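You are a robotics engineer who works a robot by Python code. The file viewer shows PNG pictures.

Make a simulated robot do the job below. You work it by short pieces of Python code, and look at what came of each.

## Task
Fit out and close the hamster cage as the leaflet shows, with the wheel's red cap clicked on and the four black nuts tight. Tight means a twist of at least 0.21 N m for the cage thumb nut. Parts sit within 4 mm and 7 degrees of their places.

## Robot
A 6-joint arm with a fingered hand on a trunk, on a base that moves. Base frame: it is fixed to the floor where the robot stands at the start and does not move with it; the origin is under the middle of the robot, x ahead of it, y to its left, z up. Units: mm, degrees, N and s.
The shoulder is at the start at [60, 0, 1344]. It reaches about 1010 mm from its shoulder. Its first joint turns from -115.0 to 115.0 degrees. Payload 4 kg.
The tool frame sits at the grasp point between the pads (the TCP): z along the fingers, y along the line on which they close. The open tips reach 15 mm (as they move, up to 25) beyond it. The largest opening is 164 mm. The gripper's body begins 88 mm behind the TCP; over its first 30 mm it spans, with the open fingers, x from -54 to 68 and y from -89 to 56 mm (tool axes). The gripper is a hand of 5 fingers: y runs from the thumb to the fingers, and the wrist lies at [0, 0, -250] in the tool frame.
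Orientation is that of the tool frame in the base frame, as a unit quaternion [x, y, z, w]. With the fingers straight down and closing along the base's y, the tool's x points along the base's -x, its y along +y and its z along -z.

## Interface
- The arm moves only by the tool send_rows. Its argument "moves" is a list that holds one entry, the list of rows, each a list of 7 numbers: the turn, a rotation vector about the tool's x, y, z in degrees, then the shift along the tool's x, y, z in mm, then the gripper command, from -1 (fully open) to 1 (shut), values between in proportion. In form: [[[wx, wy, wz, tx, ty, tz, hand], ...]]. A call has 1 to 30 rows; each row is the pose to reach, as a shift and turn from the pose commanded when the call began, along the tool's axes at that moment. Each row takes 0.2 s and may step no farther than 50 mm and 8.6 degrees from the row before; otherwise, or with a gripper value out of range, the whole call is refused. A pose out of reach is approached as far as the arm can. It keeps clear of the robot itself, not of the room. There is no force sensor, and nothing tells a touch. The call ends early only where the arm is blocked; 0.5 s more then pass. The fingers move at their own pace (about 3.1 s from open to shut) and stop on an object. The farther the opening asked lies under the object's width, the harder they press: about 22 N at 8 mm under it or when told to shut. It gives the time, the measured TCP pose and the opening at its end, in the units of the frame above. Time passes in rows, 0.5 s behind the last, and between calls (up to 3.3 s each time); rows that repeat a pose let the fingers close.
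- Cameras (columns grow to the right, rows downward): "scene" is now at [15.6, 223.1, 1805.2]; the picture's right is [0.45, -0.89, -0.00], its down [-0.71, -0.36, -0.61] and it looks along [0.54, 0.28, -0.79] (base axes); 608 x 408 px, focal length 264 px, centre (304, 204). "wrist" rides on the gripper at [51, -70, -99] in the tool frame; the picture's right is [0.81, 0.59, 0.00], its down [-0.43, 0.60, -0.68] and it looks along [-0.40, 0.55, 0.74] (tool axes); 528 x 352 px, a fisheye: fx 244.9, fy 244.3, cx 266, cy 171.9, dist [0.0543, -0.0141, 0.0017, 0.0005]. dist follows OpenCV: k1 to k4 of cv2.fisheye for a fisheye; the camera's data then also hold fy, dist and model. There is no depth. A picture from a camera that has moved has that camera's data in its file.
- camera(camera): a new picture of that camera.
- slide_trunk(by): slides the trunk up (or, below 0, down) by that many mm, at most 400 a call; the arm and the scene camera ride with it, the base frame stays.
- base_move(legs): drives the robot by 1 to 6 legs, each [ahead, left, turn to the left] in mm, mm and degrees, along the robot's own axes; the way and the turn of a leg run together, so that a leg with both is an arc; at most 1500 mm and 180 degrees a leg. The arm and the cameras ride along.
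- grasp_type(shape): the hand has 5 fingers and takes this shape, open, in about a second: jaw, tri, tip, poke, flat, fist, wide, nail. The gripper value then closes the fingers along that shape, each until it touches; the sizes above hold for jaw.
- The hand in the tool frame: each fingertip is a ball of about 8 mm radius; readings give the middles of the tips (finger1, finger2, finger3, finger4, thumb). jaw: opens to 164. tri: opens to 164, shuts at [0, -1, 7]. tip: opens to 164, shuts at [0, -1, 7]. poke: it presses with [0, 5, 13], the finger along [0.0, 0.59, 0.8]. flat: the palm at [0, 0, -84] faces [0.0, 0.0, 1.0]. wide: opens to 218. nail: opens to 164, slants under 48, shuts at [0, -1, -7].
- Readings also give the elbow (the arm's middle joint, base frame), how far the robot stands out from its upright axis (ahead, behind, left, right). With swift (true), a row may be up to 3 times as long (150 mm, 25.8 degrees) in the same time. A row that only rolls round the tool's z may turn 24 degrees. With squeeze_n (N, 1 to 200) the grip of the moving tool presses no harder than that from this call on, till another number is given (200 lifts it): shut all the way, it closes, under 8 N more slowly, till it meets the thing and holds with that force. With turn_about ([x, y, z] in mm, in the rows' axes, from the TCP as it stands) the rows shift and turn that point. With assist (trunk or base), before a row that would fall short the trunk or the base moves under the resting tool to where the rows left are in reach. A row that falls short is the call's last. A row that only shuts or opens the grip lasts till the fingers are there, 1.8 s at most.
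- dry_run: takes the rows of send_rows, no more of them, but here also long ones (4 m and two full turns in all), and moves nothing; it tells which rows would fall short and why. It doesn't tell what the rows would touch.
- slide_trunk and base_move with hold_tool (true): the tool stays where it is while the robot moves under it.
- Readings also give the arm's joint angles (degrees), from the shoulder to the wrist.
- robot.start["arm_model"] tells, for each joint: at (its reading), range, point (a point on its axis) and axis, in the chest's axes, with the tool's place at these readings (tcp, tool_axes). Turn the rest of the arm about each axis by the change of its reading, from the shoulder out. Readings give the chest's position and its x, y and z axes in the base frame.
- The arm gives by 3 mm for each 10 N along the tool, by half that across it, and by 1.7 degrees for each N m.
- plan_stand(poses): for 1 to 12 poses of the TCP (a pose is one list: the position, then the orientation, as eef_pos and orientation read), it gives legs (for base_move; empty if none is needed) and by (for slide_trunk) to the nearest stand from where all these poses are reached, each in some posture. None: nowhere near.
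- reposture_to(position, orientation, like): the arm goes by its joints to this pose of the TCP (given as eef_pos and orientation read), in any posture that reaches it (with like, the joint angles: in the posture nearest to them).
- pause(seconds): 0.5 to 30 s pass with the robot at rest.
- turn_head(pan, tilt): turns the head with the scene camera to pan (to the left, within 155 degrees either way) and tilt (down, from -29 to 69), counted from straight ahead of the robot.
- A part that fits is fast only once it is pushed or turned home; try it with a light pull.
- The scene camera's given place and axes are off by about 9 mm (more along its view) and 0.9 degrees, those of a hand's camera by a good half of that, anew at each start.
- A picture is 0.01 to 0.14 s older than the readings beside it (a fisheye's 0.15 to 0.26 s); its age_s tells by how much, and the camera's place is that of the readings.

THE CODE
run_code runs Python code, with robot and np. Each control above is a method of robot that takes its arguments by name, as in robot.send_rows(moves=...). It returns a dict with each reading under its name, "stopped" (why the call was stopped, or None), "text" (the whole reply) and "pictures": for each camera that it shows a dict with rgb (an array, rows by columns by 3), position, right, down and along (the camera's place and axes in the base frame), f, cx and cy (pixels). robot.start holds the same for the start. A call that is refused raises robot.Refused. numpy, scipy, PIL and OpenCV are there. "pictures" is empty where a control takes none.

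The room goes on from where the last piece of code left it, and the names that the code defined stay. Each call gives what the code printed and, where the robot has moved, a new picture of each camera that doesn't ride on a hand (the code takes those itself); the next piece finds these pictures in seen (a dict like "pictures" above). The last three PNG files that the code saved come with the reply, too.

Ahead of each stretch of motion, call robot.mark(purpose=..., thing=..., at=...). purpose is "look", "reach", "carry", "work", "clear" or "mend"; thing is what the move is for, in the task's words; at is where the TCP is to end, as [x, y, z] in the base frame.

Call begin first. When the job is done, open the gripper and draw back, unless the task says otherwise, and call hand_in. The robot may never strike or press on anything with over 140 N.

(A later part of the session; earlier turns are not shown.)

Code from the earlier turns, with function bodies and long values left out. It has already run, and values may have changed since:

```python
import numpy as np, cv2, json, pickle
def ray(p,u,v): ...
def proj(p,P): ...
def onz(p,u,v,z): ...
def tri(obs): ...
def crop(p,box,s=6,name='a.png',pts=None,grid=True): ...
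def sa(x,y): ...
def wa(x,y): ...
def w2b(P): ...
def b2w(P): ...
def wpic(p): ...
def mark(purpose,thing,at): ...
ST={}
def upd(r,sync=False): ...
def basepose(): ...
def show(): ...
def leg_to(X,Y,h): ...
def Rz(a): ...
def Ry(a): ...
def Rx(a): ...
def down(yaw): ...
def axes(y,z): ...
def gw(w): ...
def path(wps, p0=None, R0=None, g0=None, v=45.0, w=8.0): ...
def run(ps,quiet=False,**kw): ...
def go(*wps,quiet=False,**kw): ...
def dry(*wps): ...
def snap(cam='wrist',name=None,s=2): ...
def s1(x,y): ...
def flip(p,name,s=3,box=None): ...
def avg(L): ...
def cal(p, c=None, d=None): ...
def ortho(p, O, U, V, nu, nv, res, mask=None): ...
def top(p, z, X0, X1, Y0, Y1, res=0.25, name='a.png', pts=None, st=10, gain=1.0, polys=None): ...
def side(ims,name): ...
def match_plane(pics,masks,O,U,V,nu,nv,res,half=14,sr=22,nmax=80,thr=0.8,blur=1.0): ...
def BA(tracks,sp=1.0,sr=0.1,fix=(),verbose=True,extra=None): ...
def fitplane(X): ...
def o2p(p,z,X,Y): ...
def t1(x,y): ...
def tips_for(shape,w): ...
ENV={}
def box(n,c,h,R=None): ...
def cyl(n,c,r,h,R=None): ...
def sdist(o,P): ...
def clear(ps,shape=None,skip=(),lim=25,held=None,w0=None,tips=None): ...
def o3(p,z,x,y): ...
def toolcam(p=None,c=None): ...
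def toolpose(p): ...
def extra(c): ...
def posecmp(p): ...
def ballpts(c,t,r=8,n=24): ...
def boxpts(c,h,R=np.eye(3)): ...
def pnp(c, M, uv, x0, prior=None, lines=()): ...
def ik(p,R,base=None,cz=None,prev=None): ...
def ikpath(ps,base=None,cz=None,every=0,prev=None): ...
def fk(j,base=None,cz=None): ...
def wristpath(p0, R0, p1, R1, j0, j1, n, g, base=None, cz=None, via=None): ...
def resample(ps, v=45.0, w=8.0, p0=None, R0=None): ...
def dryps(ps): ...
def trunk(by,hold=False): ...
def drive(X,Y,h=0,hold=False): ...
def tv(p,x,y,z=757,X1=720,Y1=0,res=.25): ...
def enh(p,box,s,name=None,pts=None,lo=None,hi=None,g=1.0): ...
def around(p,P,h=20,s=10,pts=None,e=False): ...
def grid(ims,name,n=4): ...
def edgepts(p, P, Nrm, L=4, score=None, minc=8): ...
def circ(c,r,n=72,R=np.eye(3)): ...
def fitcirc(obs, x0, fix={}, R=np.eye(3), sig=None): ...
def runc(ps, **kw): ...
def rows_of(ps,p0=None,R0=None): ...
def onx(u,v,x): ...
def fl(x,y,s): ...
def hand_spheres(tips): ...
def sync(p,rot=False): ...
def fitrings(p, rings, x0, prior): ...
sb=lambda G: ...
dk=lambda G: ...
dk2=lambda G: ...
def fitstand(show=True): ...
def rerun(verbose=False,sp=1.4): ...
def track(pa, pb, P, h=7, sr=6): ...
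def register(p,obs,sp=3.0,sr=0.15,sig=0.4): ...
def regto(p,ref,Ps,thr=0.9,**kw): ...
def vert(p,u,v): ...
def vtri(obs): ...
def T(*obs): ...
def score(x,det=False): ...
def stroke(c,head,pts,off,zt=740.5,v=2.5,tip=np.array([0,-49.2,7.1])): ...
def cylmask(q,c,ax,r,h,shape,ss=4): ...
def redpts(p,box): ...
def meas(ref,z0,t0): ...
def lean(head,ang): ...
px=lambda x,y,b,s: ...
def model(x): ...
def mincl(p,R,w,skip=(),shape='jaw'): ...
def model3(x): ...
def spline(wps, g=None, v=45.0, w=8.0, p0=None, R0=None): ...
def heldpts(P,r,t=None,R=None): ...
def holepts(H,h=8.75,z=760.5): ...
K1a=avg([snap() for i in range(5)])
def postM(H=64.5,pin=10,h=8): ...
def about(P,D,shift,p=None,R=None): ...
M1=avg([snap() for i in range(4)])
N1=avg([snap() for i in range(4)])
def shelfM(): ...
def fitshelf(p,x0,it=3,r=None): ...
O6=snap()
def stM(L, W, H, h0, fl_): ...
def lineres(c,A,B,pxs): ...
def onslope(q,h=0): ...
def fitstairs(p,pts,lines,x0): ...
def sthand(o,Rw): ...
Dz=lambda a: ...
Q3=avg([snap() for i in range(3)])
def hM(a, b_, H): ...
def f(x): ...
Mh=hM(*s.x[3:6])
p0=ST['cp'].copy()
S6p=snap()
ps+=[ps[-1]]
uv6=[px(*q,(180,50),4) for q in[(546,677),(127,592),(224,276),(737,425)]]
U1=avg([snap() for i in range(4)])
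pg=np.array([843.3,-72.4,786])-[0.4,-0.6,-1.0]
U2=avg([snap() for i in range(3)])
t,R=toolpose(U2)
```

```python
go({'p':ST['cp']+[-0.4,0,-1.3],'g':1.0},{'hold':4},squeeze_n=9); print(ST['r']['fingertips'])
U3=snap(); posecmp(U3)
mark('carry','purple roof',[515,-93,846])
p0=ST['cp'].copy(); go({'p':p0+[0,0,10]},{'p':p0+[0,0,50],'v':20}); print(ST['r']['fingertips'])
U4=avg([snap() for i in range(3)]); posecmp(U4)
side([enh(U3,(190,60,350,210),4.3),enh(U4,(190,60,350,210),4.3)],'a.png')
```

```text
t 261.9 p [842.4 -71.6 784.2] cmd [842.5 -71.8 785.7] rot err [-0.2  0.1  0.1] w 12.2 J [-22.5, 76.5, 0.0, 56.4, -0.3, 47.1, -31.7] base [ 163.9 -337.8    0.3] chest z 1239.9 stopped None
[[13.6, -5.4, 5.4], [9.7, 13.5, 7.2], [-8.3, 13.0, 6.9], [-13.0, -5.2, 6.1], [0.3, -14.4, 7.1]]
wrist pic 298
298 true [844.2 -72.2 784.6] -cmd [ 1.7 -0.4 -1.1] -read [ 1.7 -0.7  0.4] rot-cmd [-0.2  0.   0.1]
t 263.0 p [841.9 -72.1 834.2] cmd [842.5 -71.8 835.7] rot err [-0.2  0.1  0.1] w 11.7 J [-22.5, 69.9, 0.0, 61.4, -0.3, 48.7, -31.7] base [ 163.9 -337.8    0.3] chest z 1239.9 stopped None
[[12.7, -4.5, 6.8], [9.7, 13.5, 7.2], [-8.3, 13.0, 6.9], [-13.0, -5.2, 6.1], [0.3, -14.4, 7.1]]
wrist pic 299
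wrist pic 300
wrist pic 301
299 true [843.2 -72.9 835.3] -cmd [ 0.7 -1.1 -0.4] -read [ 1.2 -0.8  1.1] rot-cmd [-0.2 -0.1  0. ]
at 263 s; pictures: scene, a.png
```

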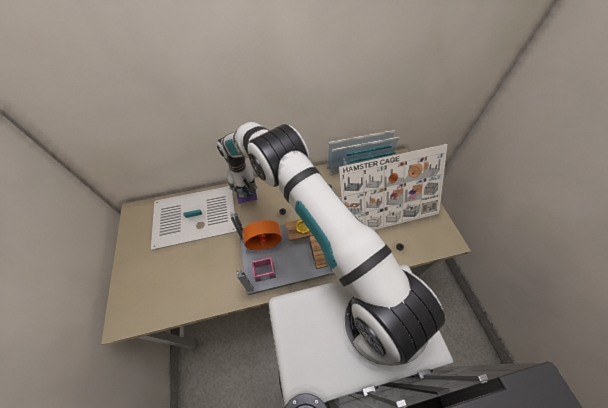

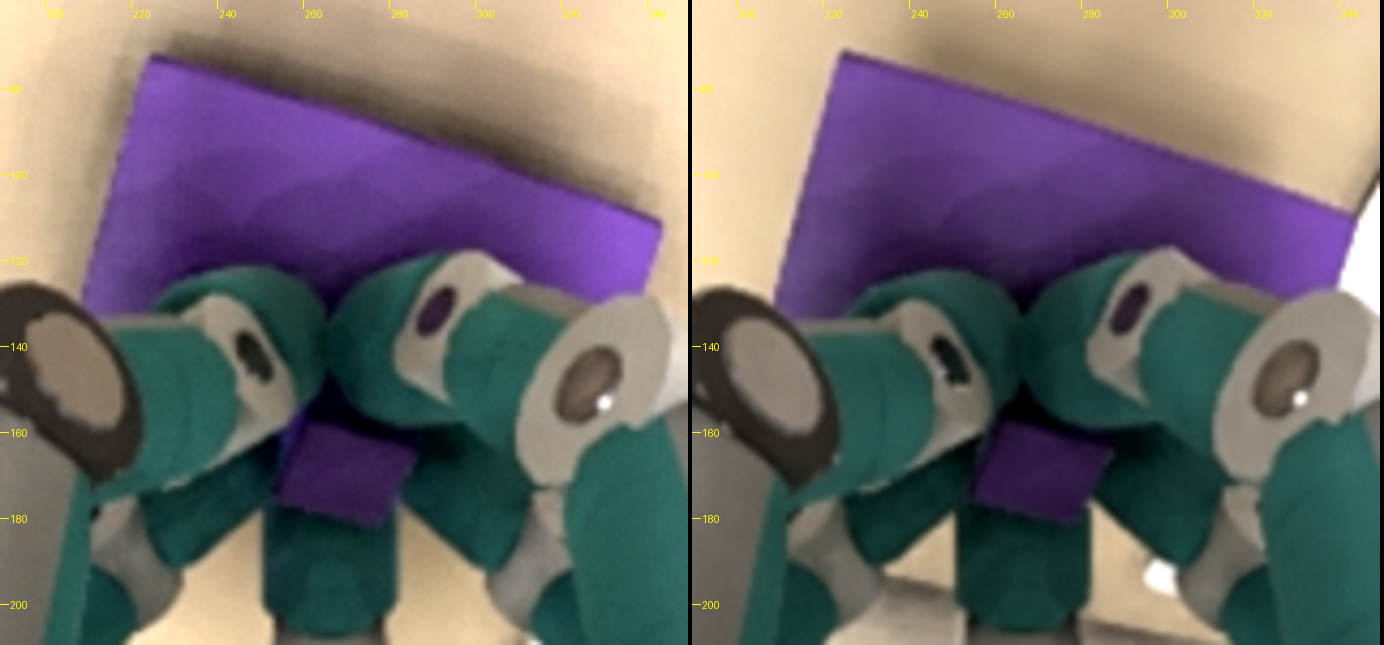

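```python
for k in('roof','roofknob','roof2'): ENV.pop(k,None)
tp=np.array(ST['r']['fingertips']); p0=ST['cp'].copy()
held=heldpts([p0+[x,y,z] for x in(-30,0,30) for y in(-34,0,38) for z in(-33,-41)],4)
pa=np.array([516.8,-91.8,864]); Rh=down(54.3)
ps=spline([([825,-78,915],None),([750,-105,975],None),([620,-115,985],None),([530,-100,955],Rh),(pa+[-2,-1,40],Rh),(pa,Rh)],v=44); ps+=[ps[-1]]
best=clear(ps,held=held,tips=tp); ikpath(ps)
if min(v[0] for v in best.values())>6:
    runc(ps); U5=avg([snap() for i in range(3)]); posecmp(U5); flip(U5,'a.png',2); enh(U5,(190,40,360,210),5,'b.png')
```

```text
rows 13 clear: [('house', (11.3, 'held', 11)), ('wheel', (15.9, 'f3p', 11)), ('pFL', (20.6, 'held', 10)), ('pFL2', (23.0, 'held', 12))]
margin [ 72.3  40.3  16.1 164.   30.8 140.6] max step [3.8 7.3 9.4 0.  5.9 3.9] last [-39.6  37.6 128.2   0.   14.2 -14.4]
t 266.0 p [515.3 -92.9 862.2] cmd [516.8 -91.8 864. ] rot err [-0.2  0.1 -0.2] w 11.7 J [-38.7, 37.2, 0.0, 128.5, -0.2, 14.5, -15.0] base [ 163.9 -337.8    0.3] chest z 1238.7 stopped None
wrist pic 302
wrist pic 303
wrist pic 304
302 true [516.6 -93.9 863.2] -cmd [-0.2 -2.1 -0.8] -read [ 1.4 -1.   1. ] rot-cmd [-0.2  0.1 -0.1]
at 266 s; pictures: scene, a.png, b.png
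```

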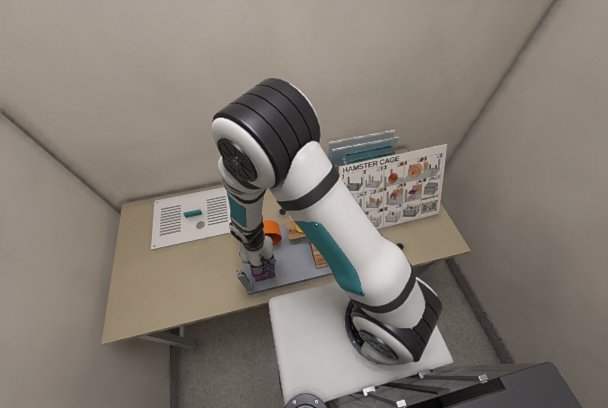

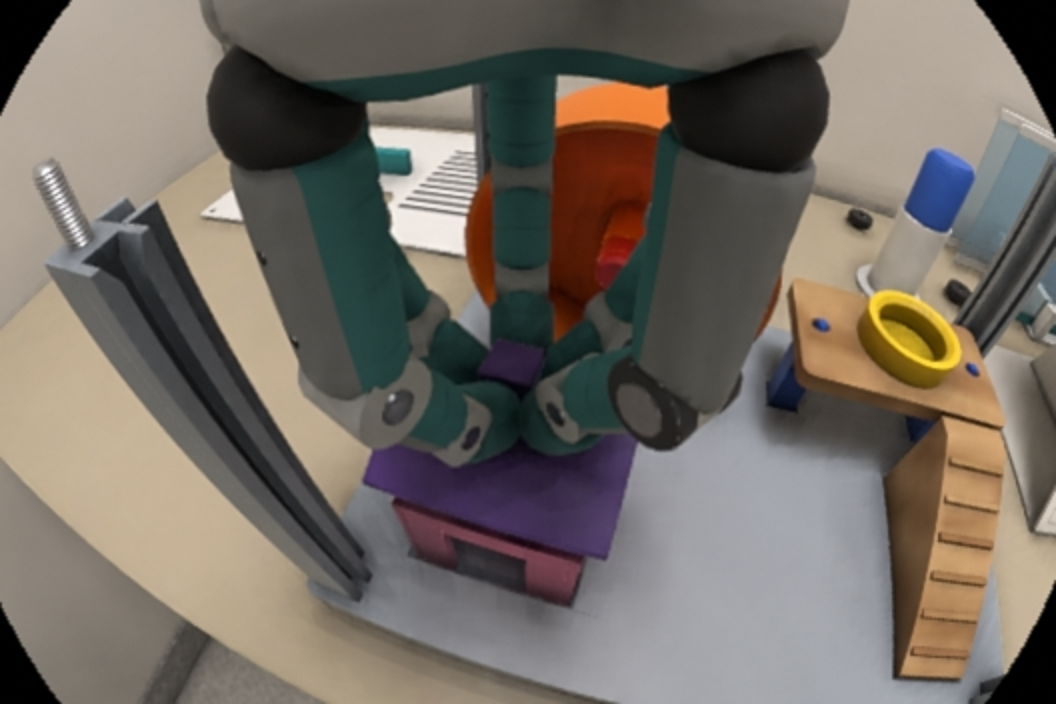

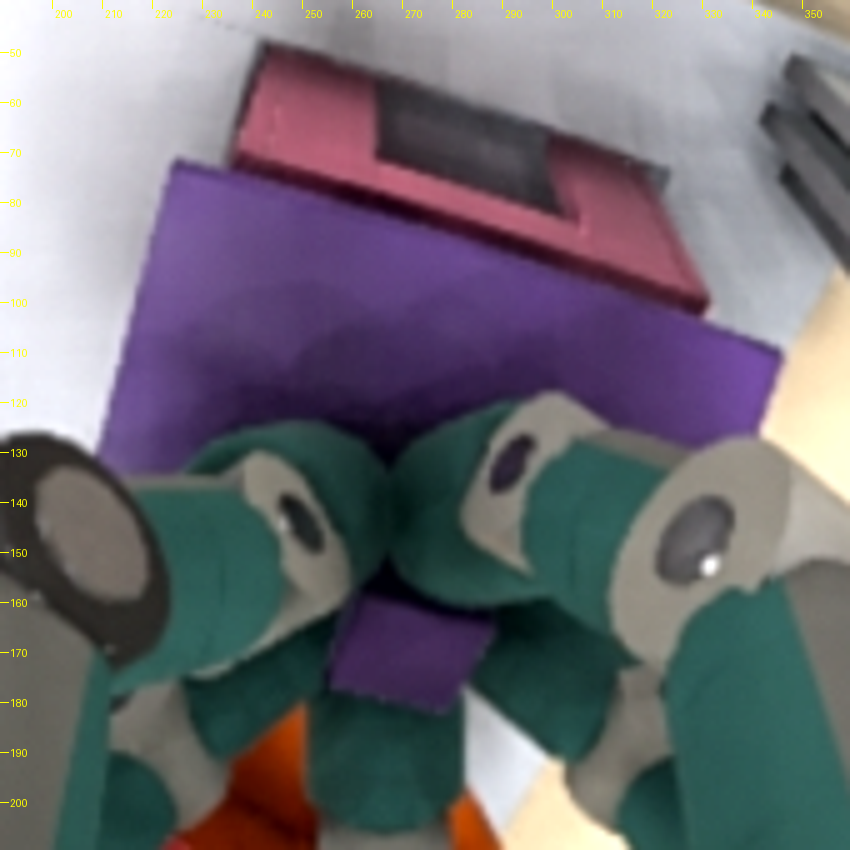

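```python
c3=cal(U3); c5=cal(U5)
u3=[px(*q,(190,60),4.3) for q in[(150,54),(663,222),(305,421),(418,447),(381,527),(276,502)]]
W=np.array([onz(c3,*q,z) for q,z in zip(u3,[748,748,784.5,784.5,784.5,784.5])]); print(W.round(1))
rc_=np.array([W[2:,0].mean(),W[:2,1].mean(),748]); Mr=W-rc_; print(rc_)
u5=[px(*q,(190,40),5) for q in[(173,157),(785,351),(360,596),(496,626),(452,714),(327,686)]]
Rk,tk=pnp(c5,Mr,u5,[0,0,0,516,-92,826.],prior=[1.5,1.5,5,9,9,1])
print('roof edge yaw',np.degrees(np.arctan2(*(Rk@(Mr[1]-Mr[0]))[1::-1]))-90)
for z in(807.7,809):
    q=np.array([onz(c5,*px(*e,(190,40),5),z) for e in[(234,150),(712,302)]]); print(z,q.round(1).tolist(),'centre',q.mean(0)+[28.4,0,0])
print([onz(c5,*px(*e,(190,40),5),760.5).round(1) for e in[(263,40),(672,170)]])
```

```text
[[ 812.  -109.4  748. ]
 [ 811.6  -30.1  748. ]
 [ 838.3  -77.6  784.5]
 [ 837.7  -62.5  784.5]
 [ 852.9  -61.8  784.5]
 [ 853.1  -76.9  784.5]]
[845.5 -69.8 748. ]
pose [ -0.4    2.4    0.02 515.84 -91.08 827.76] +- [0.51 0.75 0.42 0.34 0.31 0.53] res [ 0.3  0.2 -0.1 -0.1  0.2 -0.1 -0.4 -0.3 -0.2  0.1  0.2  0.1 -0.1  0.8  0.  -0.   0.1  0.9]
roof edge yaw 0.29413220658258865
807.7 [[487.4, -124.6, 807.7], [486.9, -54.4, 807.7]] centre [515.5 -89.5 807.7]
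809 [[486.9, -124.6, 809.0], [486.4, -55.0, 809.0]] centre [515.1 -89.8 809. ]
[array([ 484.3, -125.7,  760.5]), array([483.1, -52.3, 760.5])]
at 266 s; pictures: none, as the robot has not moved
```

```python
t,R=toolpose(U5); r_t=R.T@(tk-t); r_R=R.T@Rk
p1,R1=about(ST['cp']+(tk-t),Ry(-1.2),[-0.5,1.3,-7])
go({'p':p1,'R':R1},{'p':p1+[0,0,-11.5],'v':4,'hold':1})
U6=avg([snap() for i in range(3)]); posecmp(U6); print(ST['r']['fingertips']); t,R=toolpose(U6); print(t+R@r_t)
enh(U6,(190,40,360,210),5,'b.png',pts=proj(cal(U6),Mr@(R@r_R).T+t+R@r_t))
```

```text
t 267.5 p [515.6 -90.7 846.3] cmd [515.6 -90.5 845.5] rot err [-0.2  0.1 -0.2] w 12.1 J [-39.4, 40.0, 0.0, 128.0, -4.0, 11.3, -10.4] base [ 163.9 -337.8    0.3] chest z 1238.7 stopped None
wrist pic 305
wrist pic 306
wrist pic 307
305 true [513.4 -92.1 846.4] -cmd [-2.2 -1.6  0.9] -read [-2.2 -1.4  0.1] rot-cmd [-0.2  0.2 -0.2]
[[12.7, -4.5, 6.8], [9.1, 12.0, 6.6], [-8.6, 10.7, 7.1], [-12.2, -4.3, 5.9], [-0.2, -12.8, 5.9]]
[513.3 -89.3 810.9]
at 267 s; pictures: scene, b.png
```

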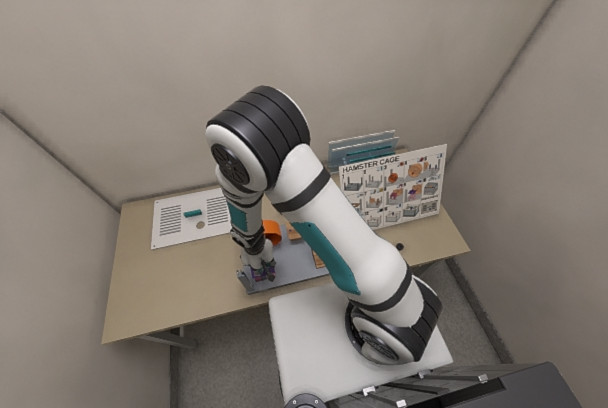

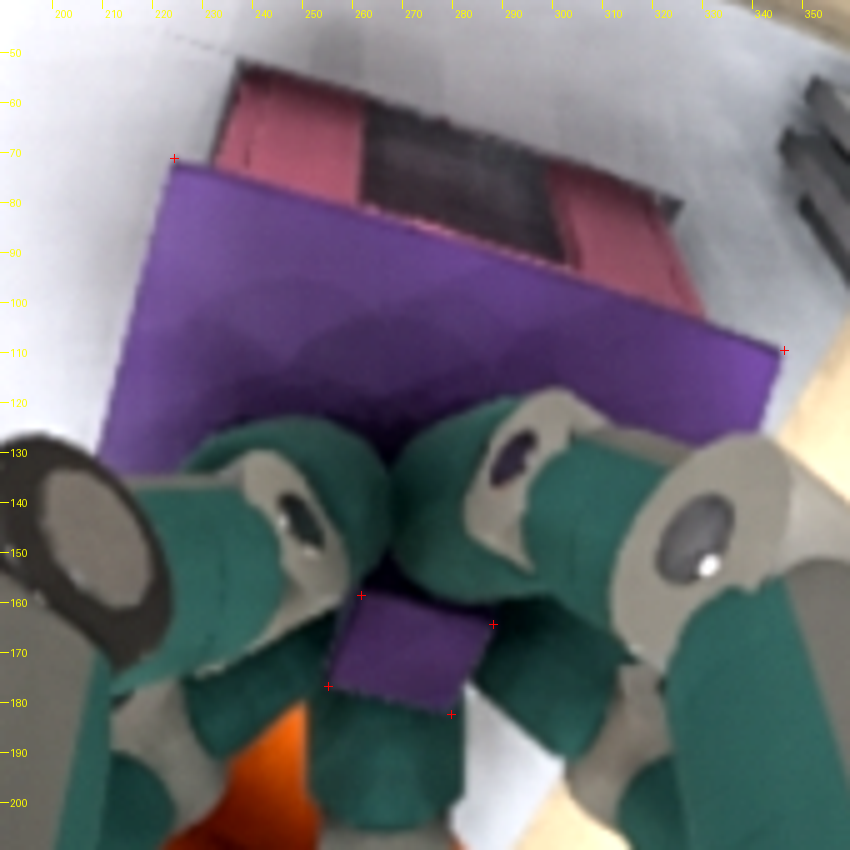

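```python
p0=ST['cp'].copy()
go({'p':p0+[0.5,0,-2.5],'hold':1},quiet=True); U7=snap(); posecmp(U7)
mark('clear','purple roof',[530,-130,960])
go({'g':gw(40)},quiet=True)
U8=avg([snap() for i in range(3)]); posecmp(U8)
t,R=toolpose(U8)
side([enh(U7,(190,40,360,210),4,pts=proj(cal(U6),Mr@(toolpose(U6)[1]@r_R).T+toolpose(U6)[0]+toolpose(U6)[1]@r_t)),enh(U8,(190,40,360,210),4)],'b.png')
grid([top(U5,760.5,445,490,-50,-5,0.1,None,st=5,gain=1.4),top(Q3,760.5,445,490,-360,-315,0.1,None,st=5,gain=1.4),top(M1,760.5,650,695,-360,-315,0.1,None,st=5,gain=1.4),top(N1,760.5,650,695,-50,-5,0.1,None,st=5,gain=1.4),top(O6,760.5,650,695,-360,-315,0.1,None,st=5,gain=1.4),top(K1a,760.5,445,490,-50,-5,0.1,None,st=5,gain=1.4)],'a.png',3)
```

```text
wrist pic 308
308 true [513.4 -92.3 846.1] -cmd [-2.6 -1.8  3.1] -read [-2.3 -1.5  0. ] rot-cmd [-0.2  0.2 -0.2]
wrist pic 309
wrist pic 310
wrist pic 311
309 true [517.6 -91.6 844.3] -cmd [ 1.5 -1.1  1.3] -read [ 0.8 -0.3  0.8] rot-cmd [-0.   0.1 -0.2]
at 270 s; pictures: scene, b.png, a.png
```

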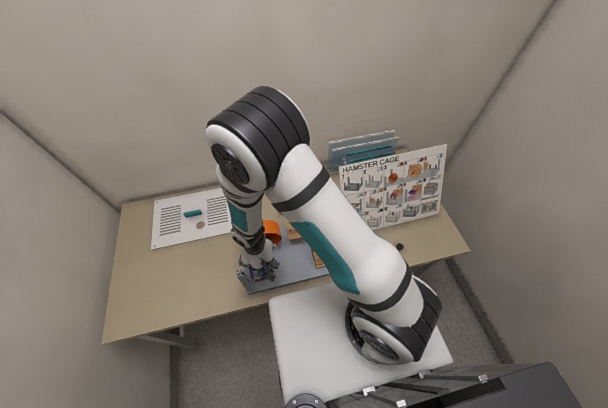

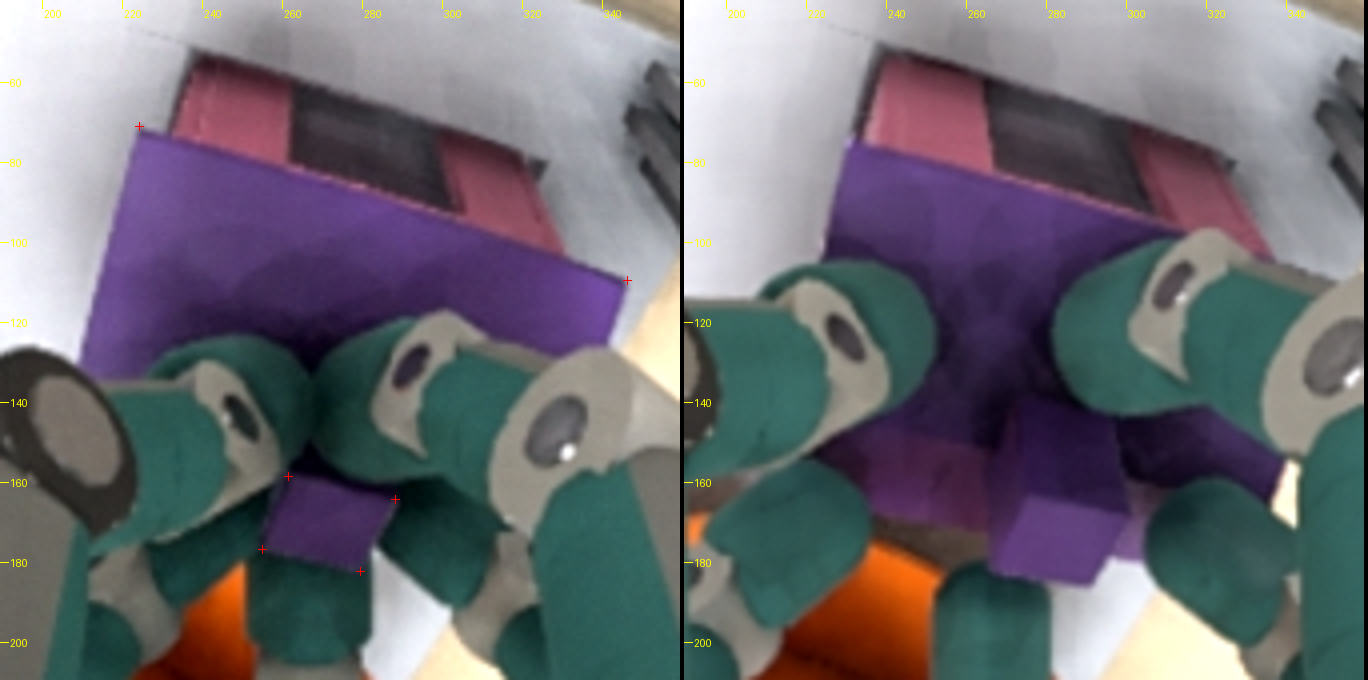

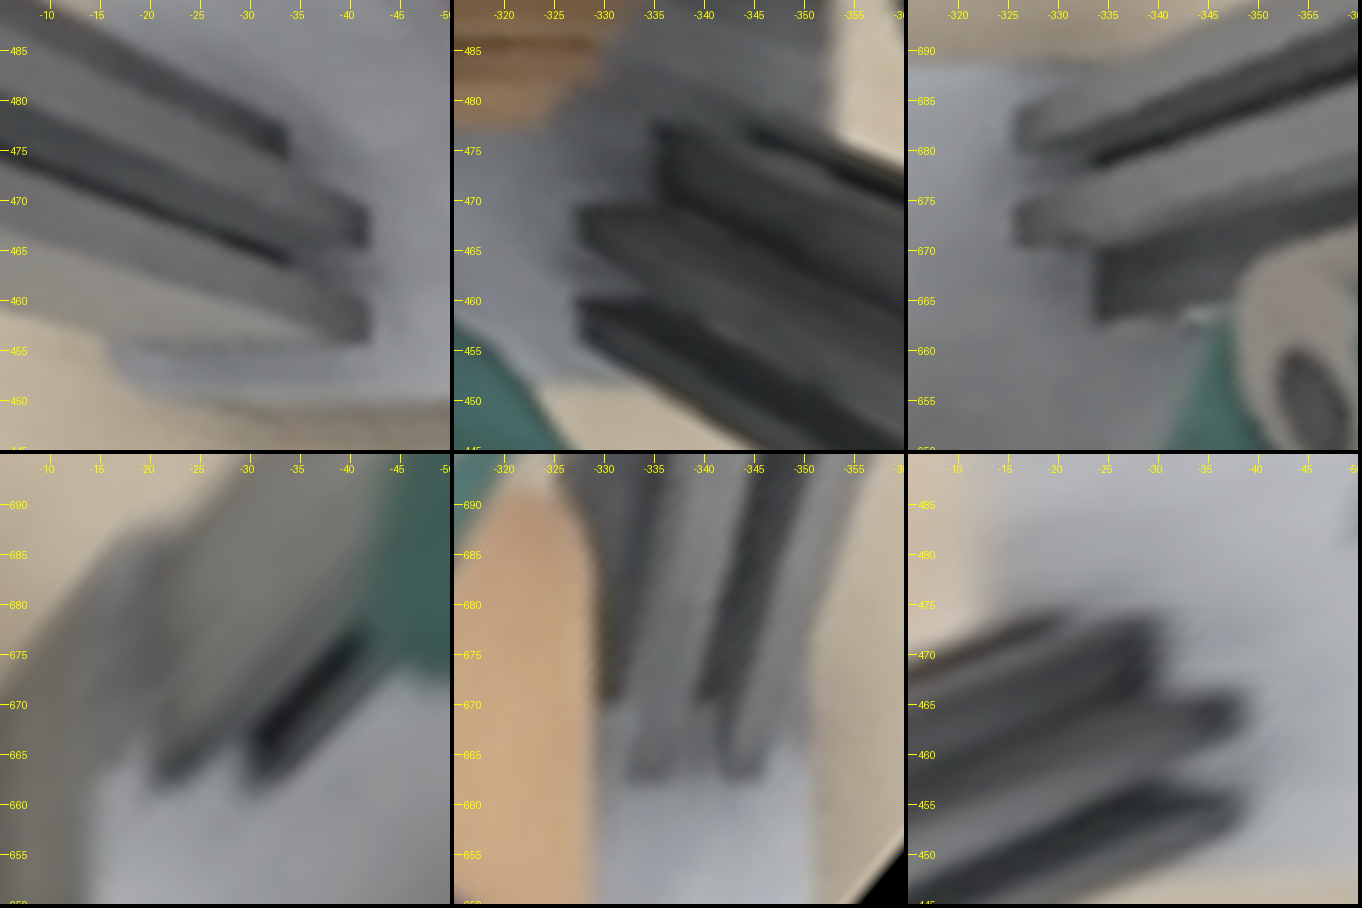

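```python
enh(U8,(205,42,355,200),7,'a.png'); flip(U8,'b.png',2.5); print(ST['r']['fingertips'])
```

```text
[[27.5, -8.2, 6.0], [19.0, 27.9, 5.1], [-16.3, 22.7, 6.8], [-25.6, -7.7, 5.7], [0.2, -27.1, 6.0]]
at 270 s; pictures: a.png, b.png
```

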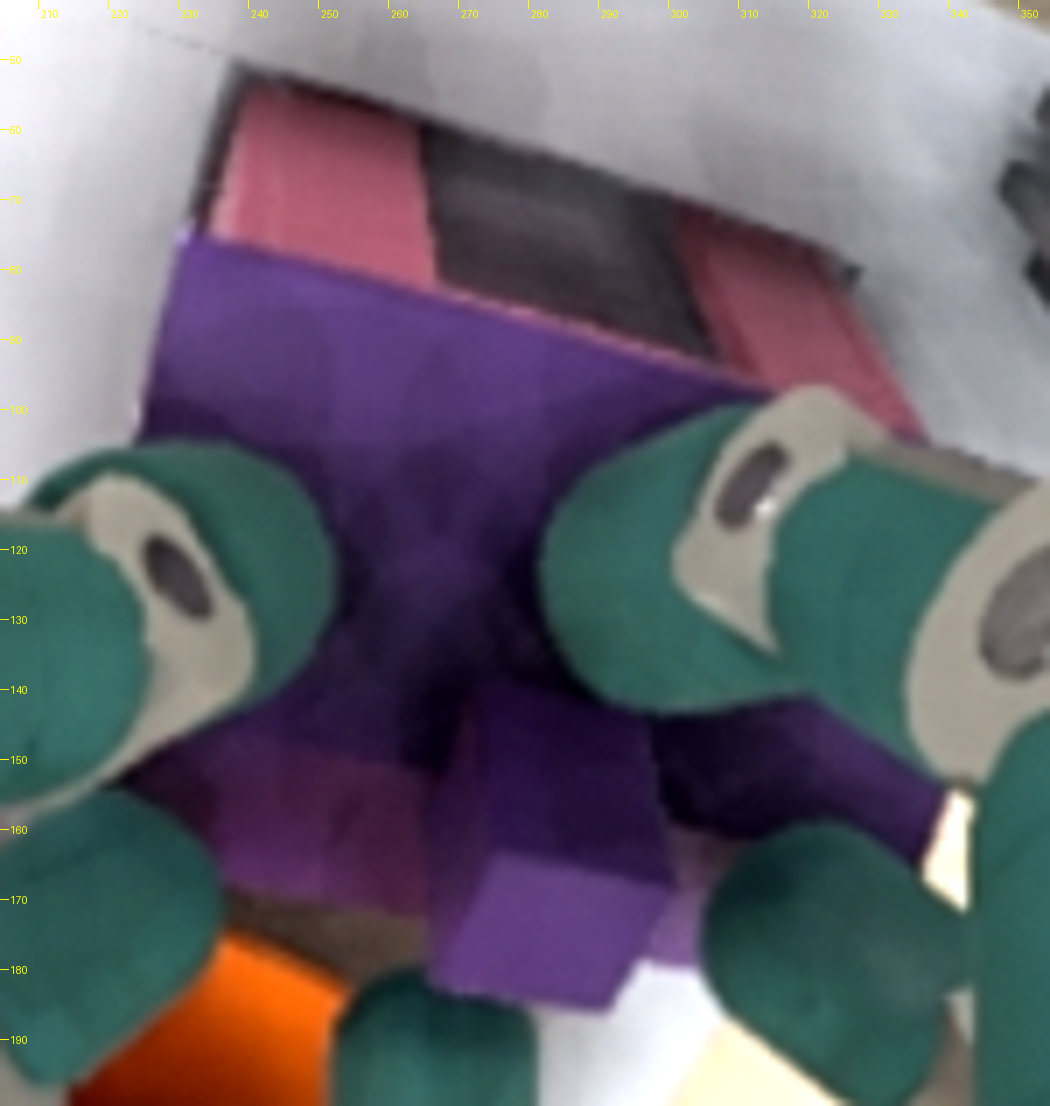

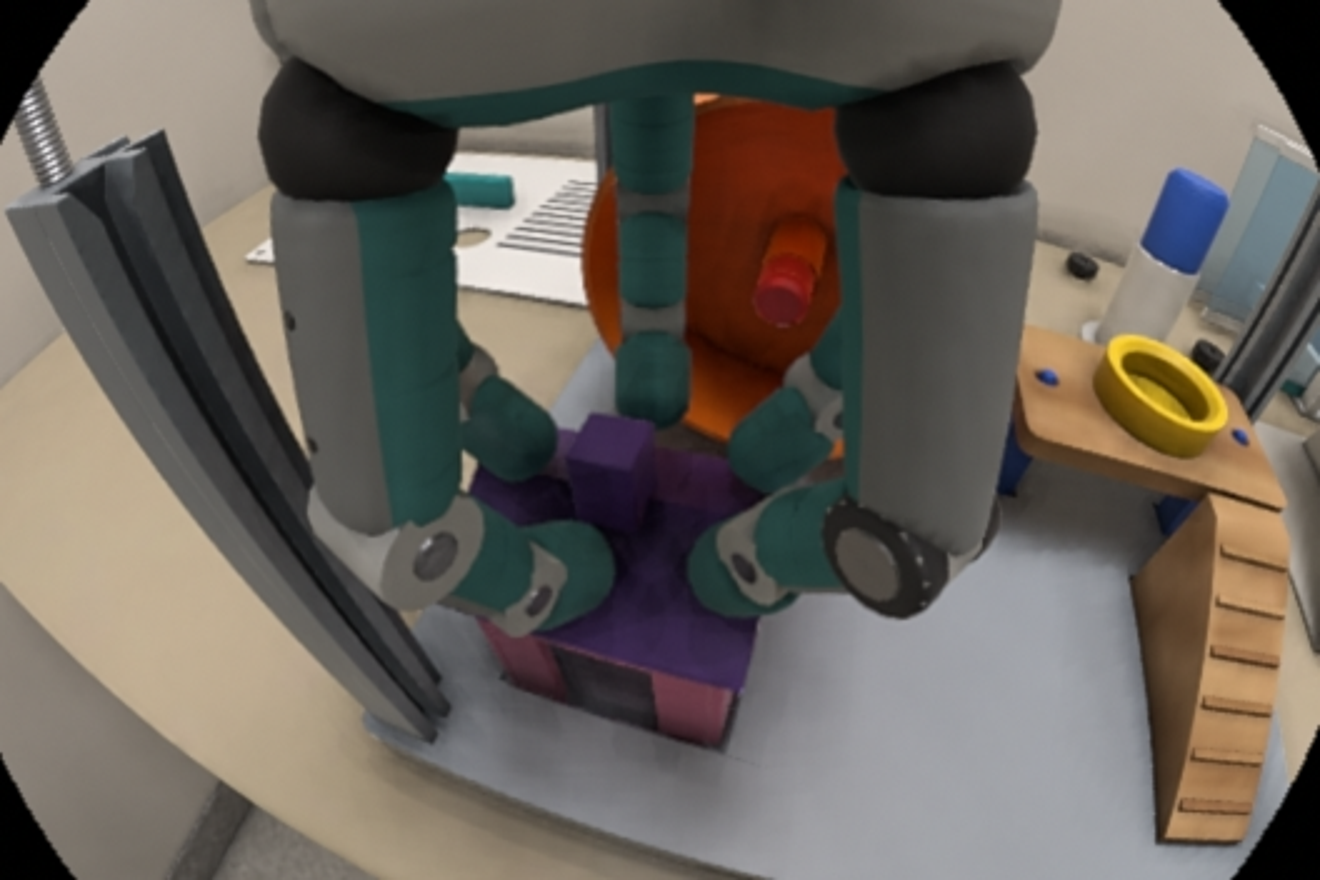

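```python
p0=ST['cp'].copy()
go({'p':p0+[0,1.5,8]},{'p':p0+[0,0,52],'v':22,'hold':1})
U9=avg([snap() for i in range(3)]); posecmp(U9)
enh(U9,(215,25,345,150),8,'a.png'); flip(U9,'b.png',2.5); print(ST['r']['fingertips'])
```

```text
t 270.9 p [515.6 -91.5 892.2] cmd [516.1 -90.5 895. ] rot err [-0.2  0.1 -0.2] w 40.9 J [-39.4, 31.9, 0.0, 130.6, -2.8, 16.8, -11.7] base [ 163.9 -337.8    0.3] chest z 1239.4 stopped None
wrist pic 312
wrist pic 313
wrist pic 314
312 true [514.5 -92.2 893.5] -cmd [-1.6 -1.7 -1.5] -read [-1.1 -0.6  1.3] rot-cmd [-0.3  0.1 -0.1]
[[27.5, -8.2, 6.0], [16.4, 23.2, 6.0], [-16.3, 22.7, 6.8], [-25.6, -7.7, 5.7], [0.2, -27.1, 6.0]]
at 271 s; pictures: scene, a.png, b.png
```

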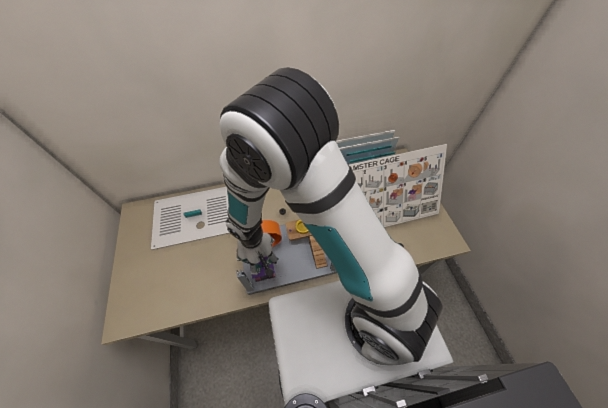

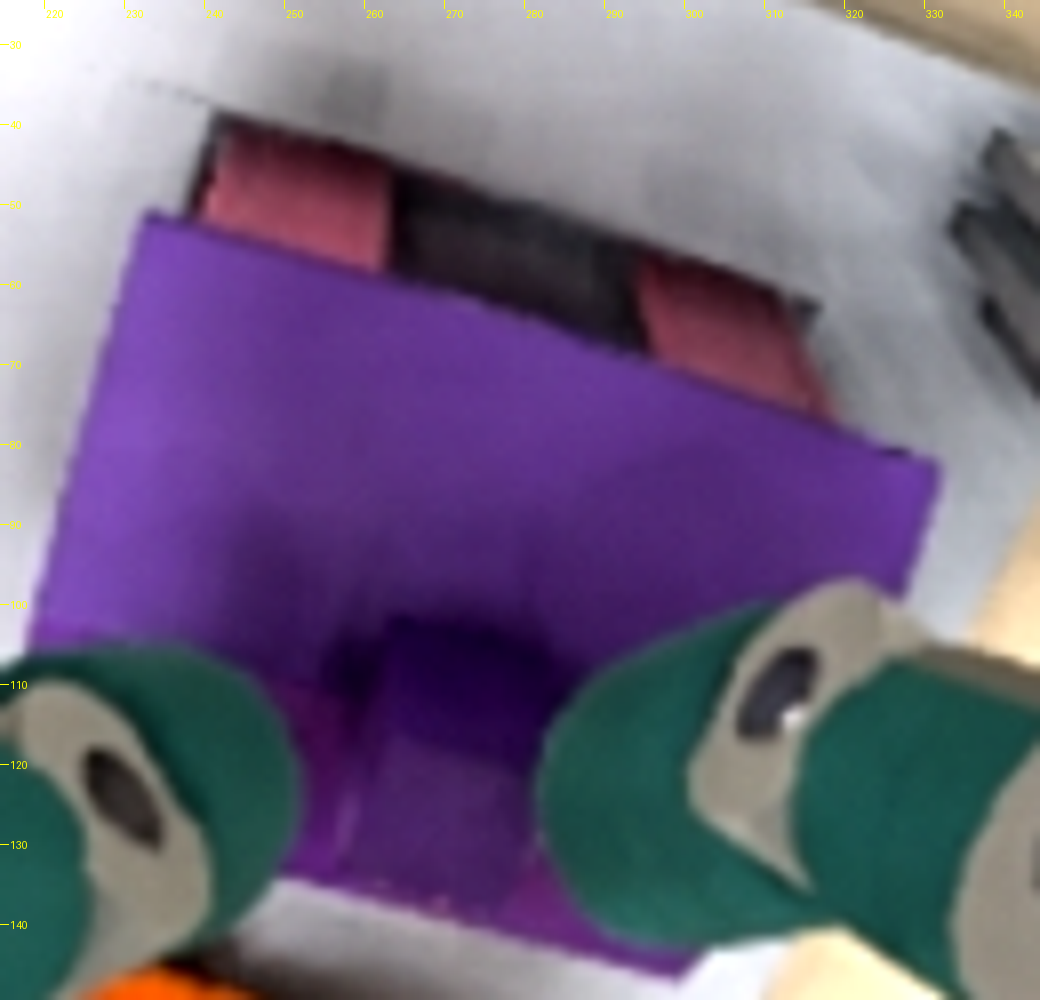

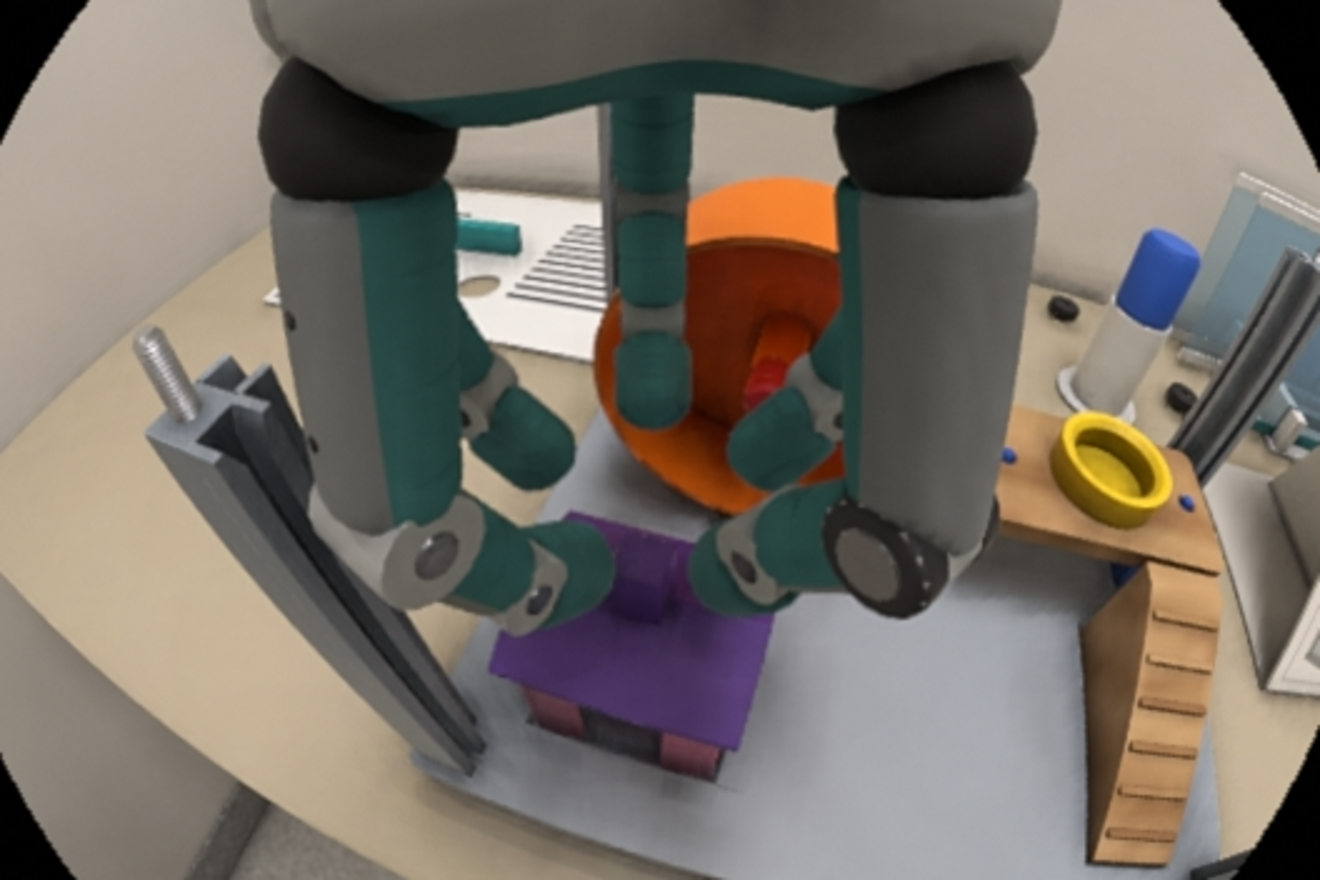

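```python
c=cal(U9); b=(215,25)
Mr2=np.vstack([Mr[:2],[[33.7,39.65,0]],Mr[2:3]])
u9=[px(*q,b,8) for q in[(143,208),(944,460),(683,984),(381,738)]]
Rk,tk=pnp(c,Mr2,u9,[0,0,0,515,-90,810.],prior=[5,5,5,9,9,9],lines=[(Mr2[0],[33.7,-39.65,0],[])] if 0 else ())
q=np.array([onz(c,*px(*e,b,8),760.5) for e in[(214,106),(824,303)]]); print('recess front corners',q.round(1).tolist(),'centre',q.mean(0)+[31,0,0])
sc=wpic(seen['scene']); sc['cam']='scene'
print('platform',[onz(cal(sc),u,v,1109).round().tolist() for u,v in[(270,299),(283,400),(428,270),(453,364)]],basepose())
flip(O6,'a.png',2.8)
```

```text
pose [  0.42  -0.57   0.84 513.91 -89.86 817.83] +- [0.53 0.58 0.31 0.45 0.31 0.94] res [-0.3  0.1  0.2  0.3  0.  -0.2  0.1 -0.2  0.  -0.1  0.1 -0.1  0.   0.4]
recess front corners [[484.1, -128.0, 760.5], [483.2, -51.6, 760.5]] centre [514.7 -89.8 760.5]
platform [[322.0, -122.0, 1109.0], [141.0, -116.0, 1109.0], [301.0, -488.0, 1109.0], [120.0, -446.0, 1109.0]] [ 163.9 -337.8    0.3]
at 271 s; pictures: a.png
```

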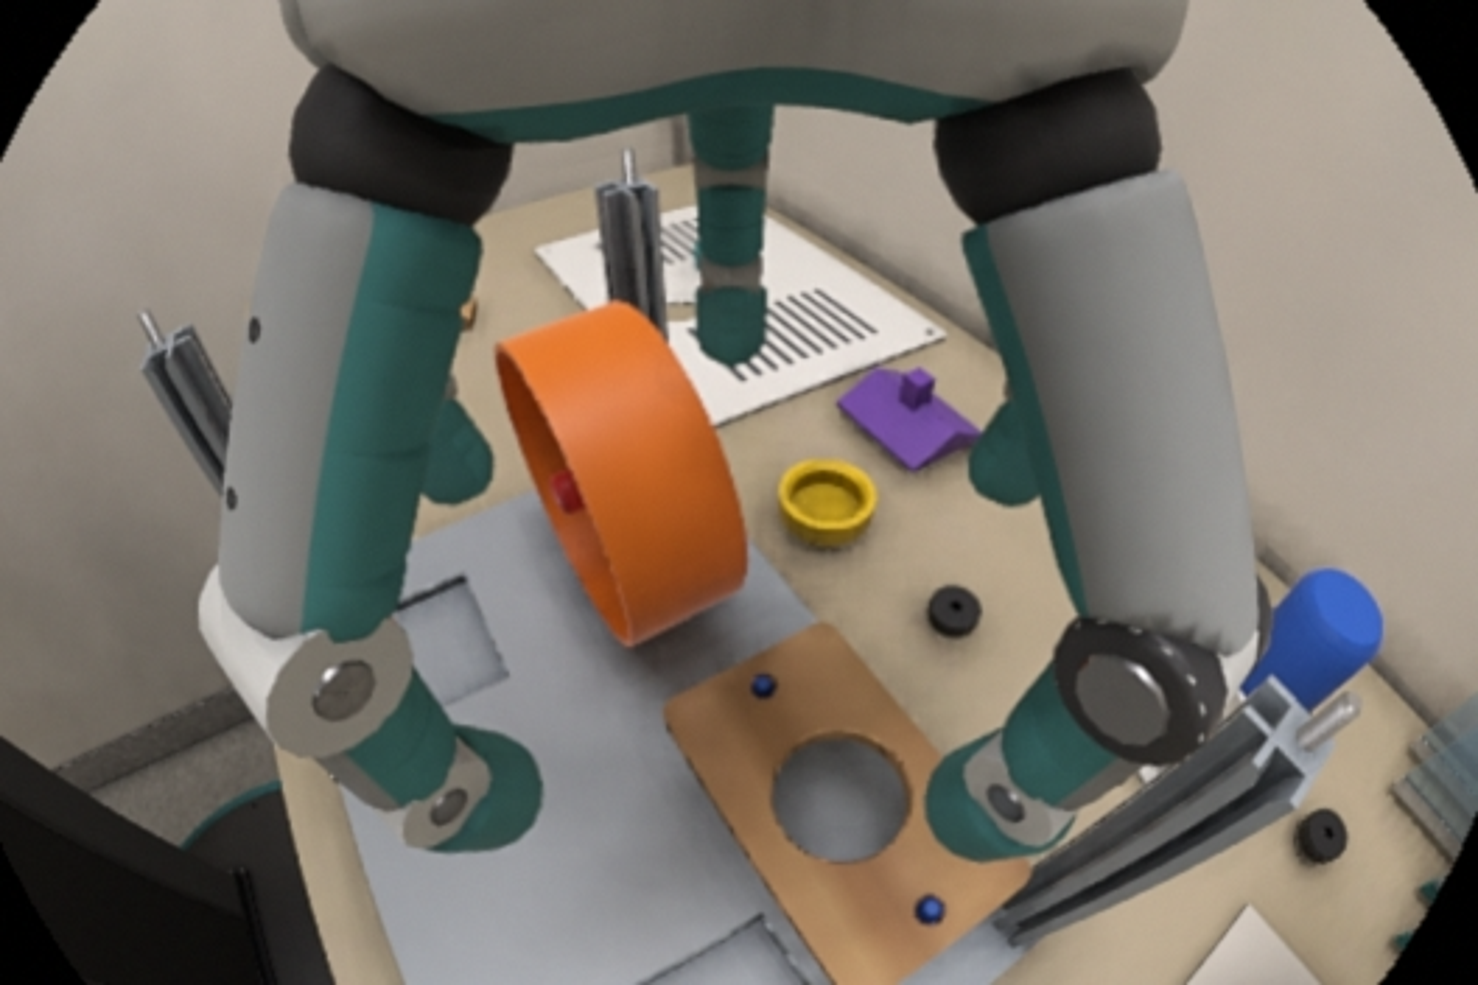

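```python
U10=avg([snap() for i in range(4)]); print(np.abs(U10['rgb'].astype(float)-U9['rgb']).mean())
side([top(U10,760.5,445,500,-135,-10,0.2,None,gain=1.2),top(U5,760.5,445,500,-135,-10,0.2,None,gain=1.2)],'a.png')
grid([top(U10,812,470,560,-140,-40,0.15,None,gain=1.5),top(U7,812,470,560,-140,-40,0.15,None,gain=1.5),top(U10,816.5,570,680,-335,-190,0.25,None),top(U5,816.5,570,680,-335,-190,0.25,None)],'b.png',2)
```

```text
wrist pic 315
wrist pic 316
wrist pic 317
wrist pic 318
5.555781536960514
at 271 s; pictures: a.png, b.png
```

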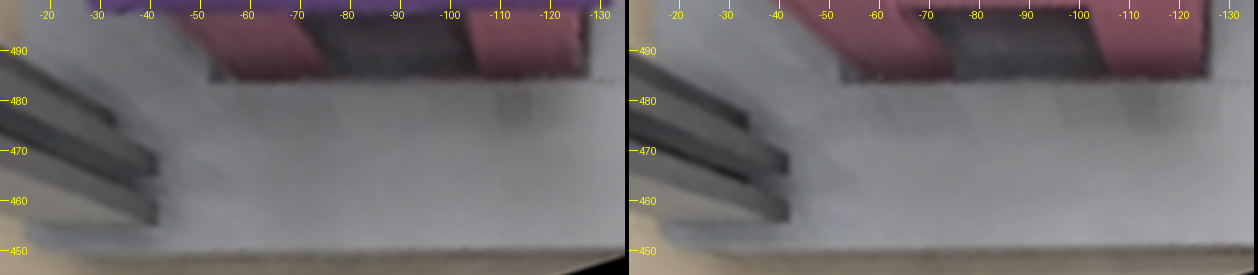

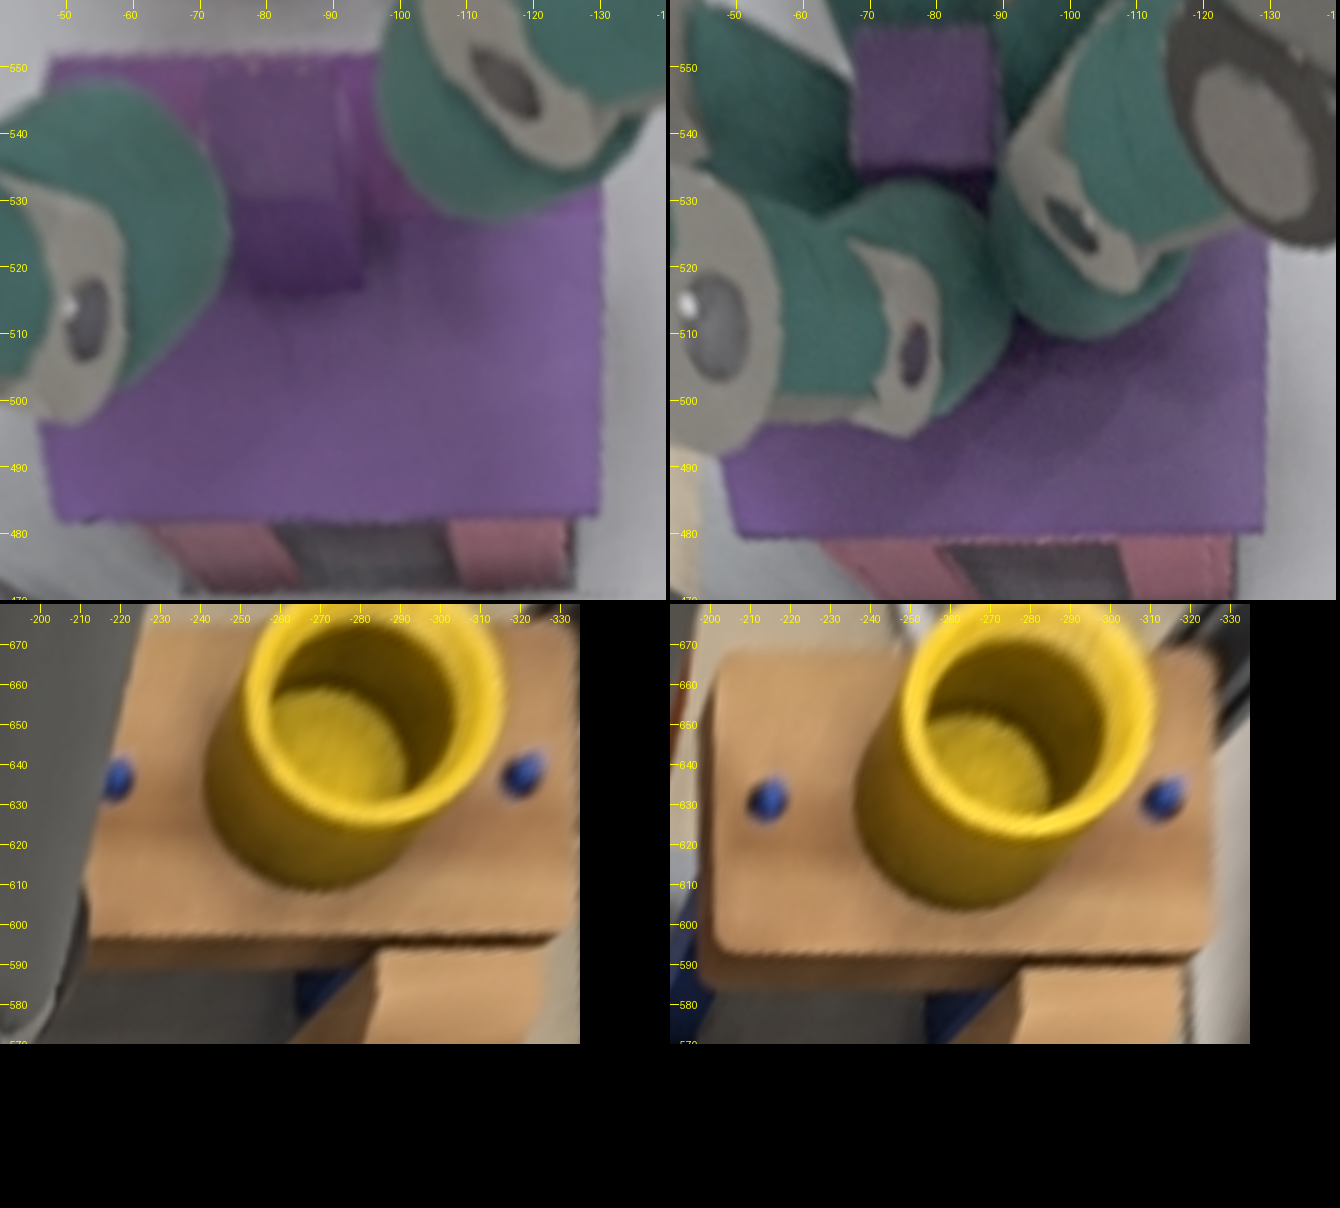

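```python
def onvert(p,u,v,X,Y):
    c=cal(p); d=ray(c,u,v); o=c['position']; s=((X-o[0])*d[0]+(Y-o[1])*d[1])/(d[0]**2+d[1]**2); q=o+d*s; return q
b=(420,225)
print(onvert(M1,*px(630-504,297,b,7),662.5,-334.3),cal(M1)['position'])
side([top(M1,920,652,697,-362,-317,0.07,None,st=5),top(U5,920,445,490,-50,-5,0.07,None,st=5)],'a.png')
side([top(O6,920,652,697,-362,-317,0.07,None,st=5),top(U10,920+6,445,490,-50,-5,0.07,None,st=5)],'b.png')
```

```text
[ 662.1 -334.4  930.9] [ 646.6 -244.1  956.4]
at 271 s; pictures: a.png, b.png
```

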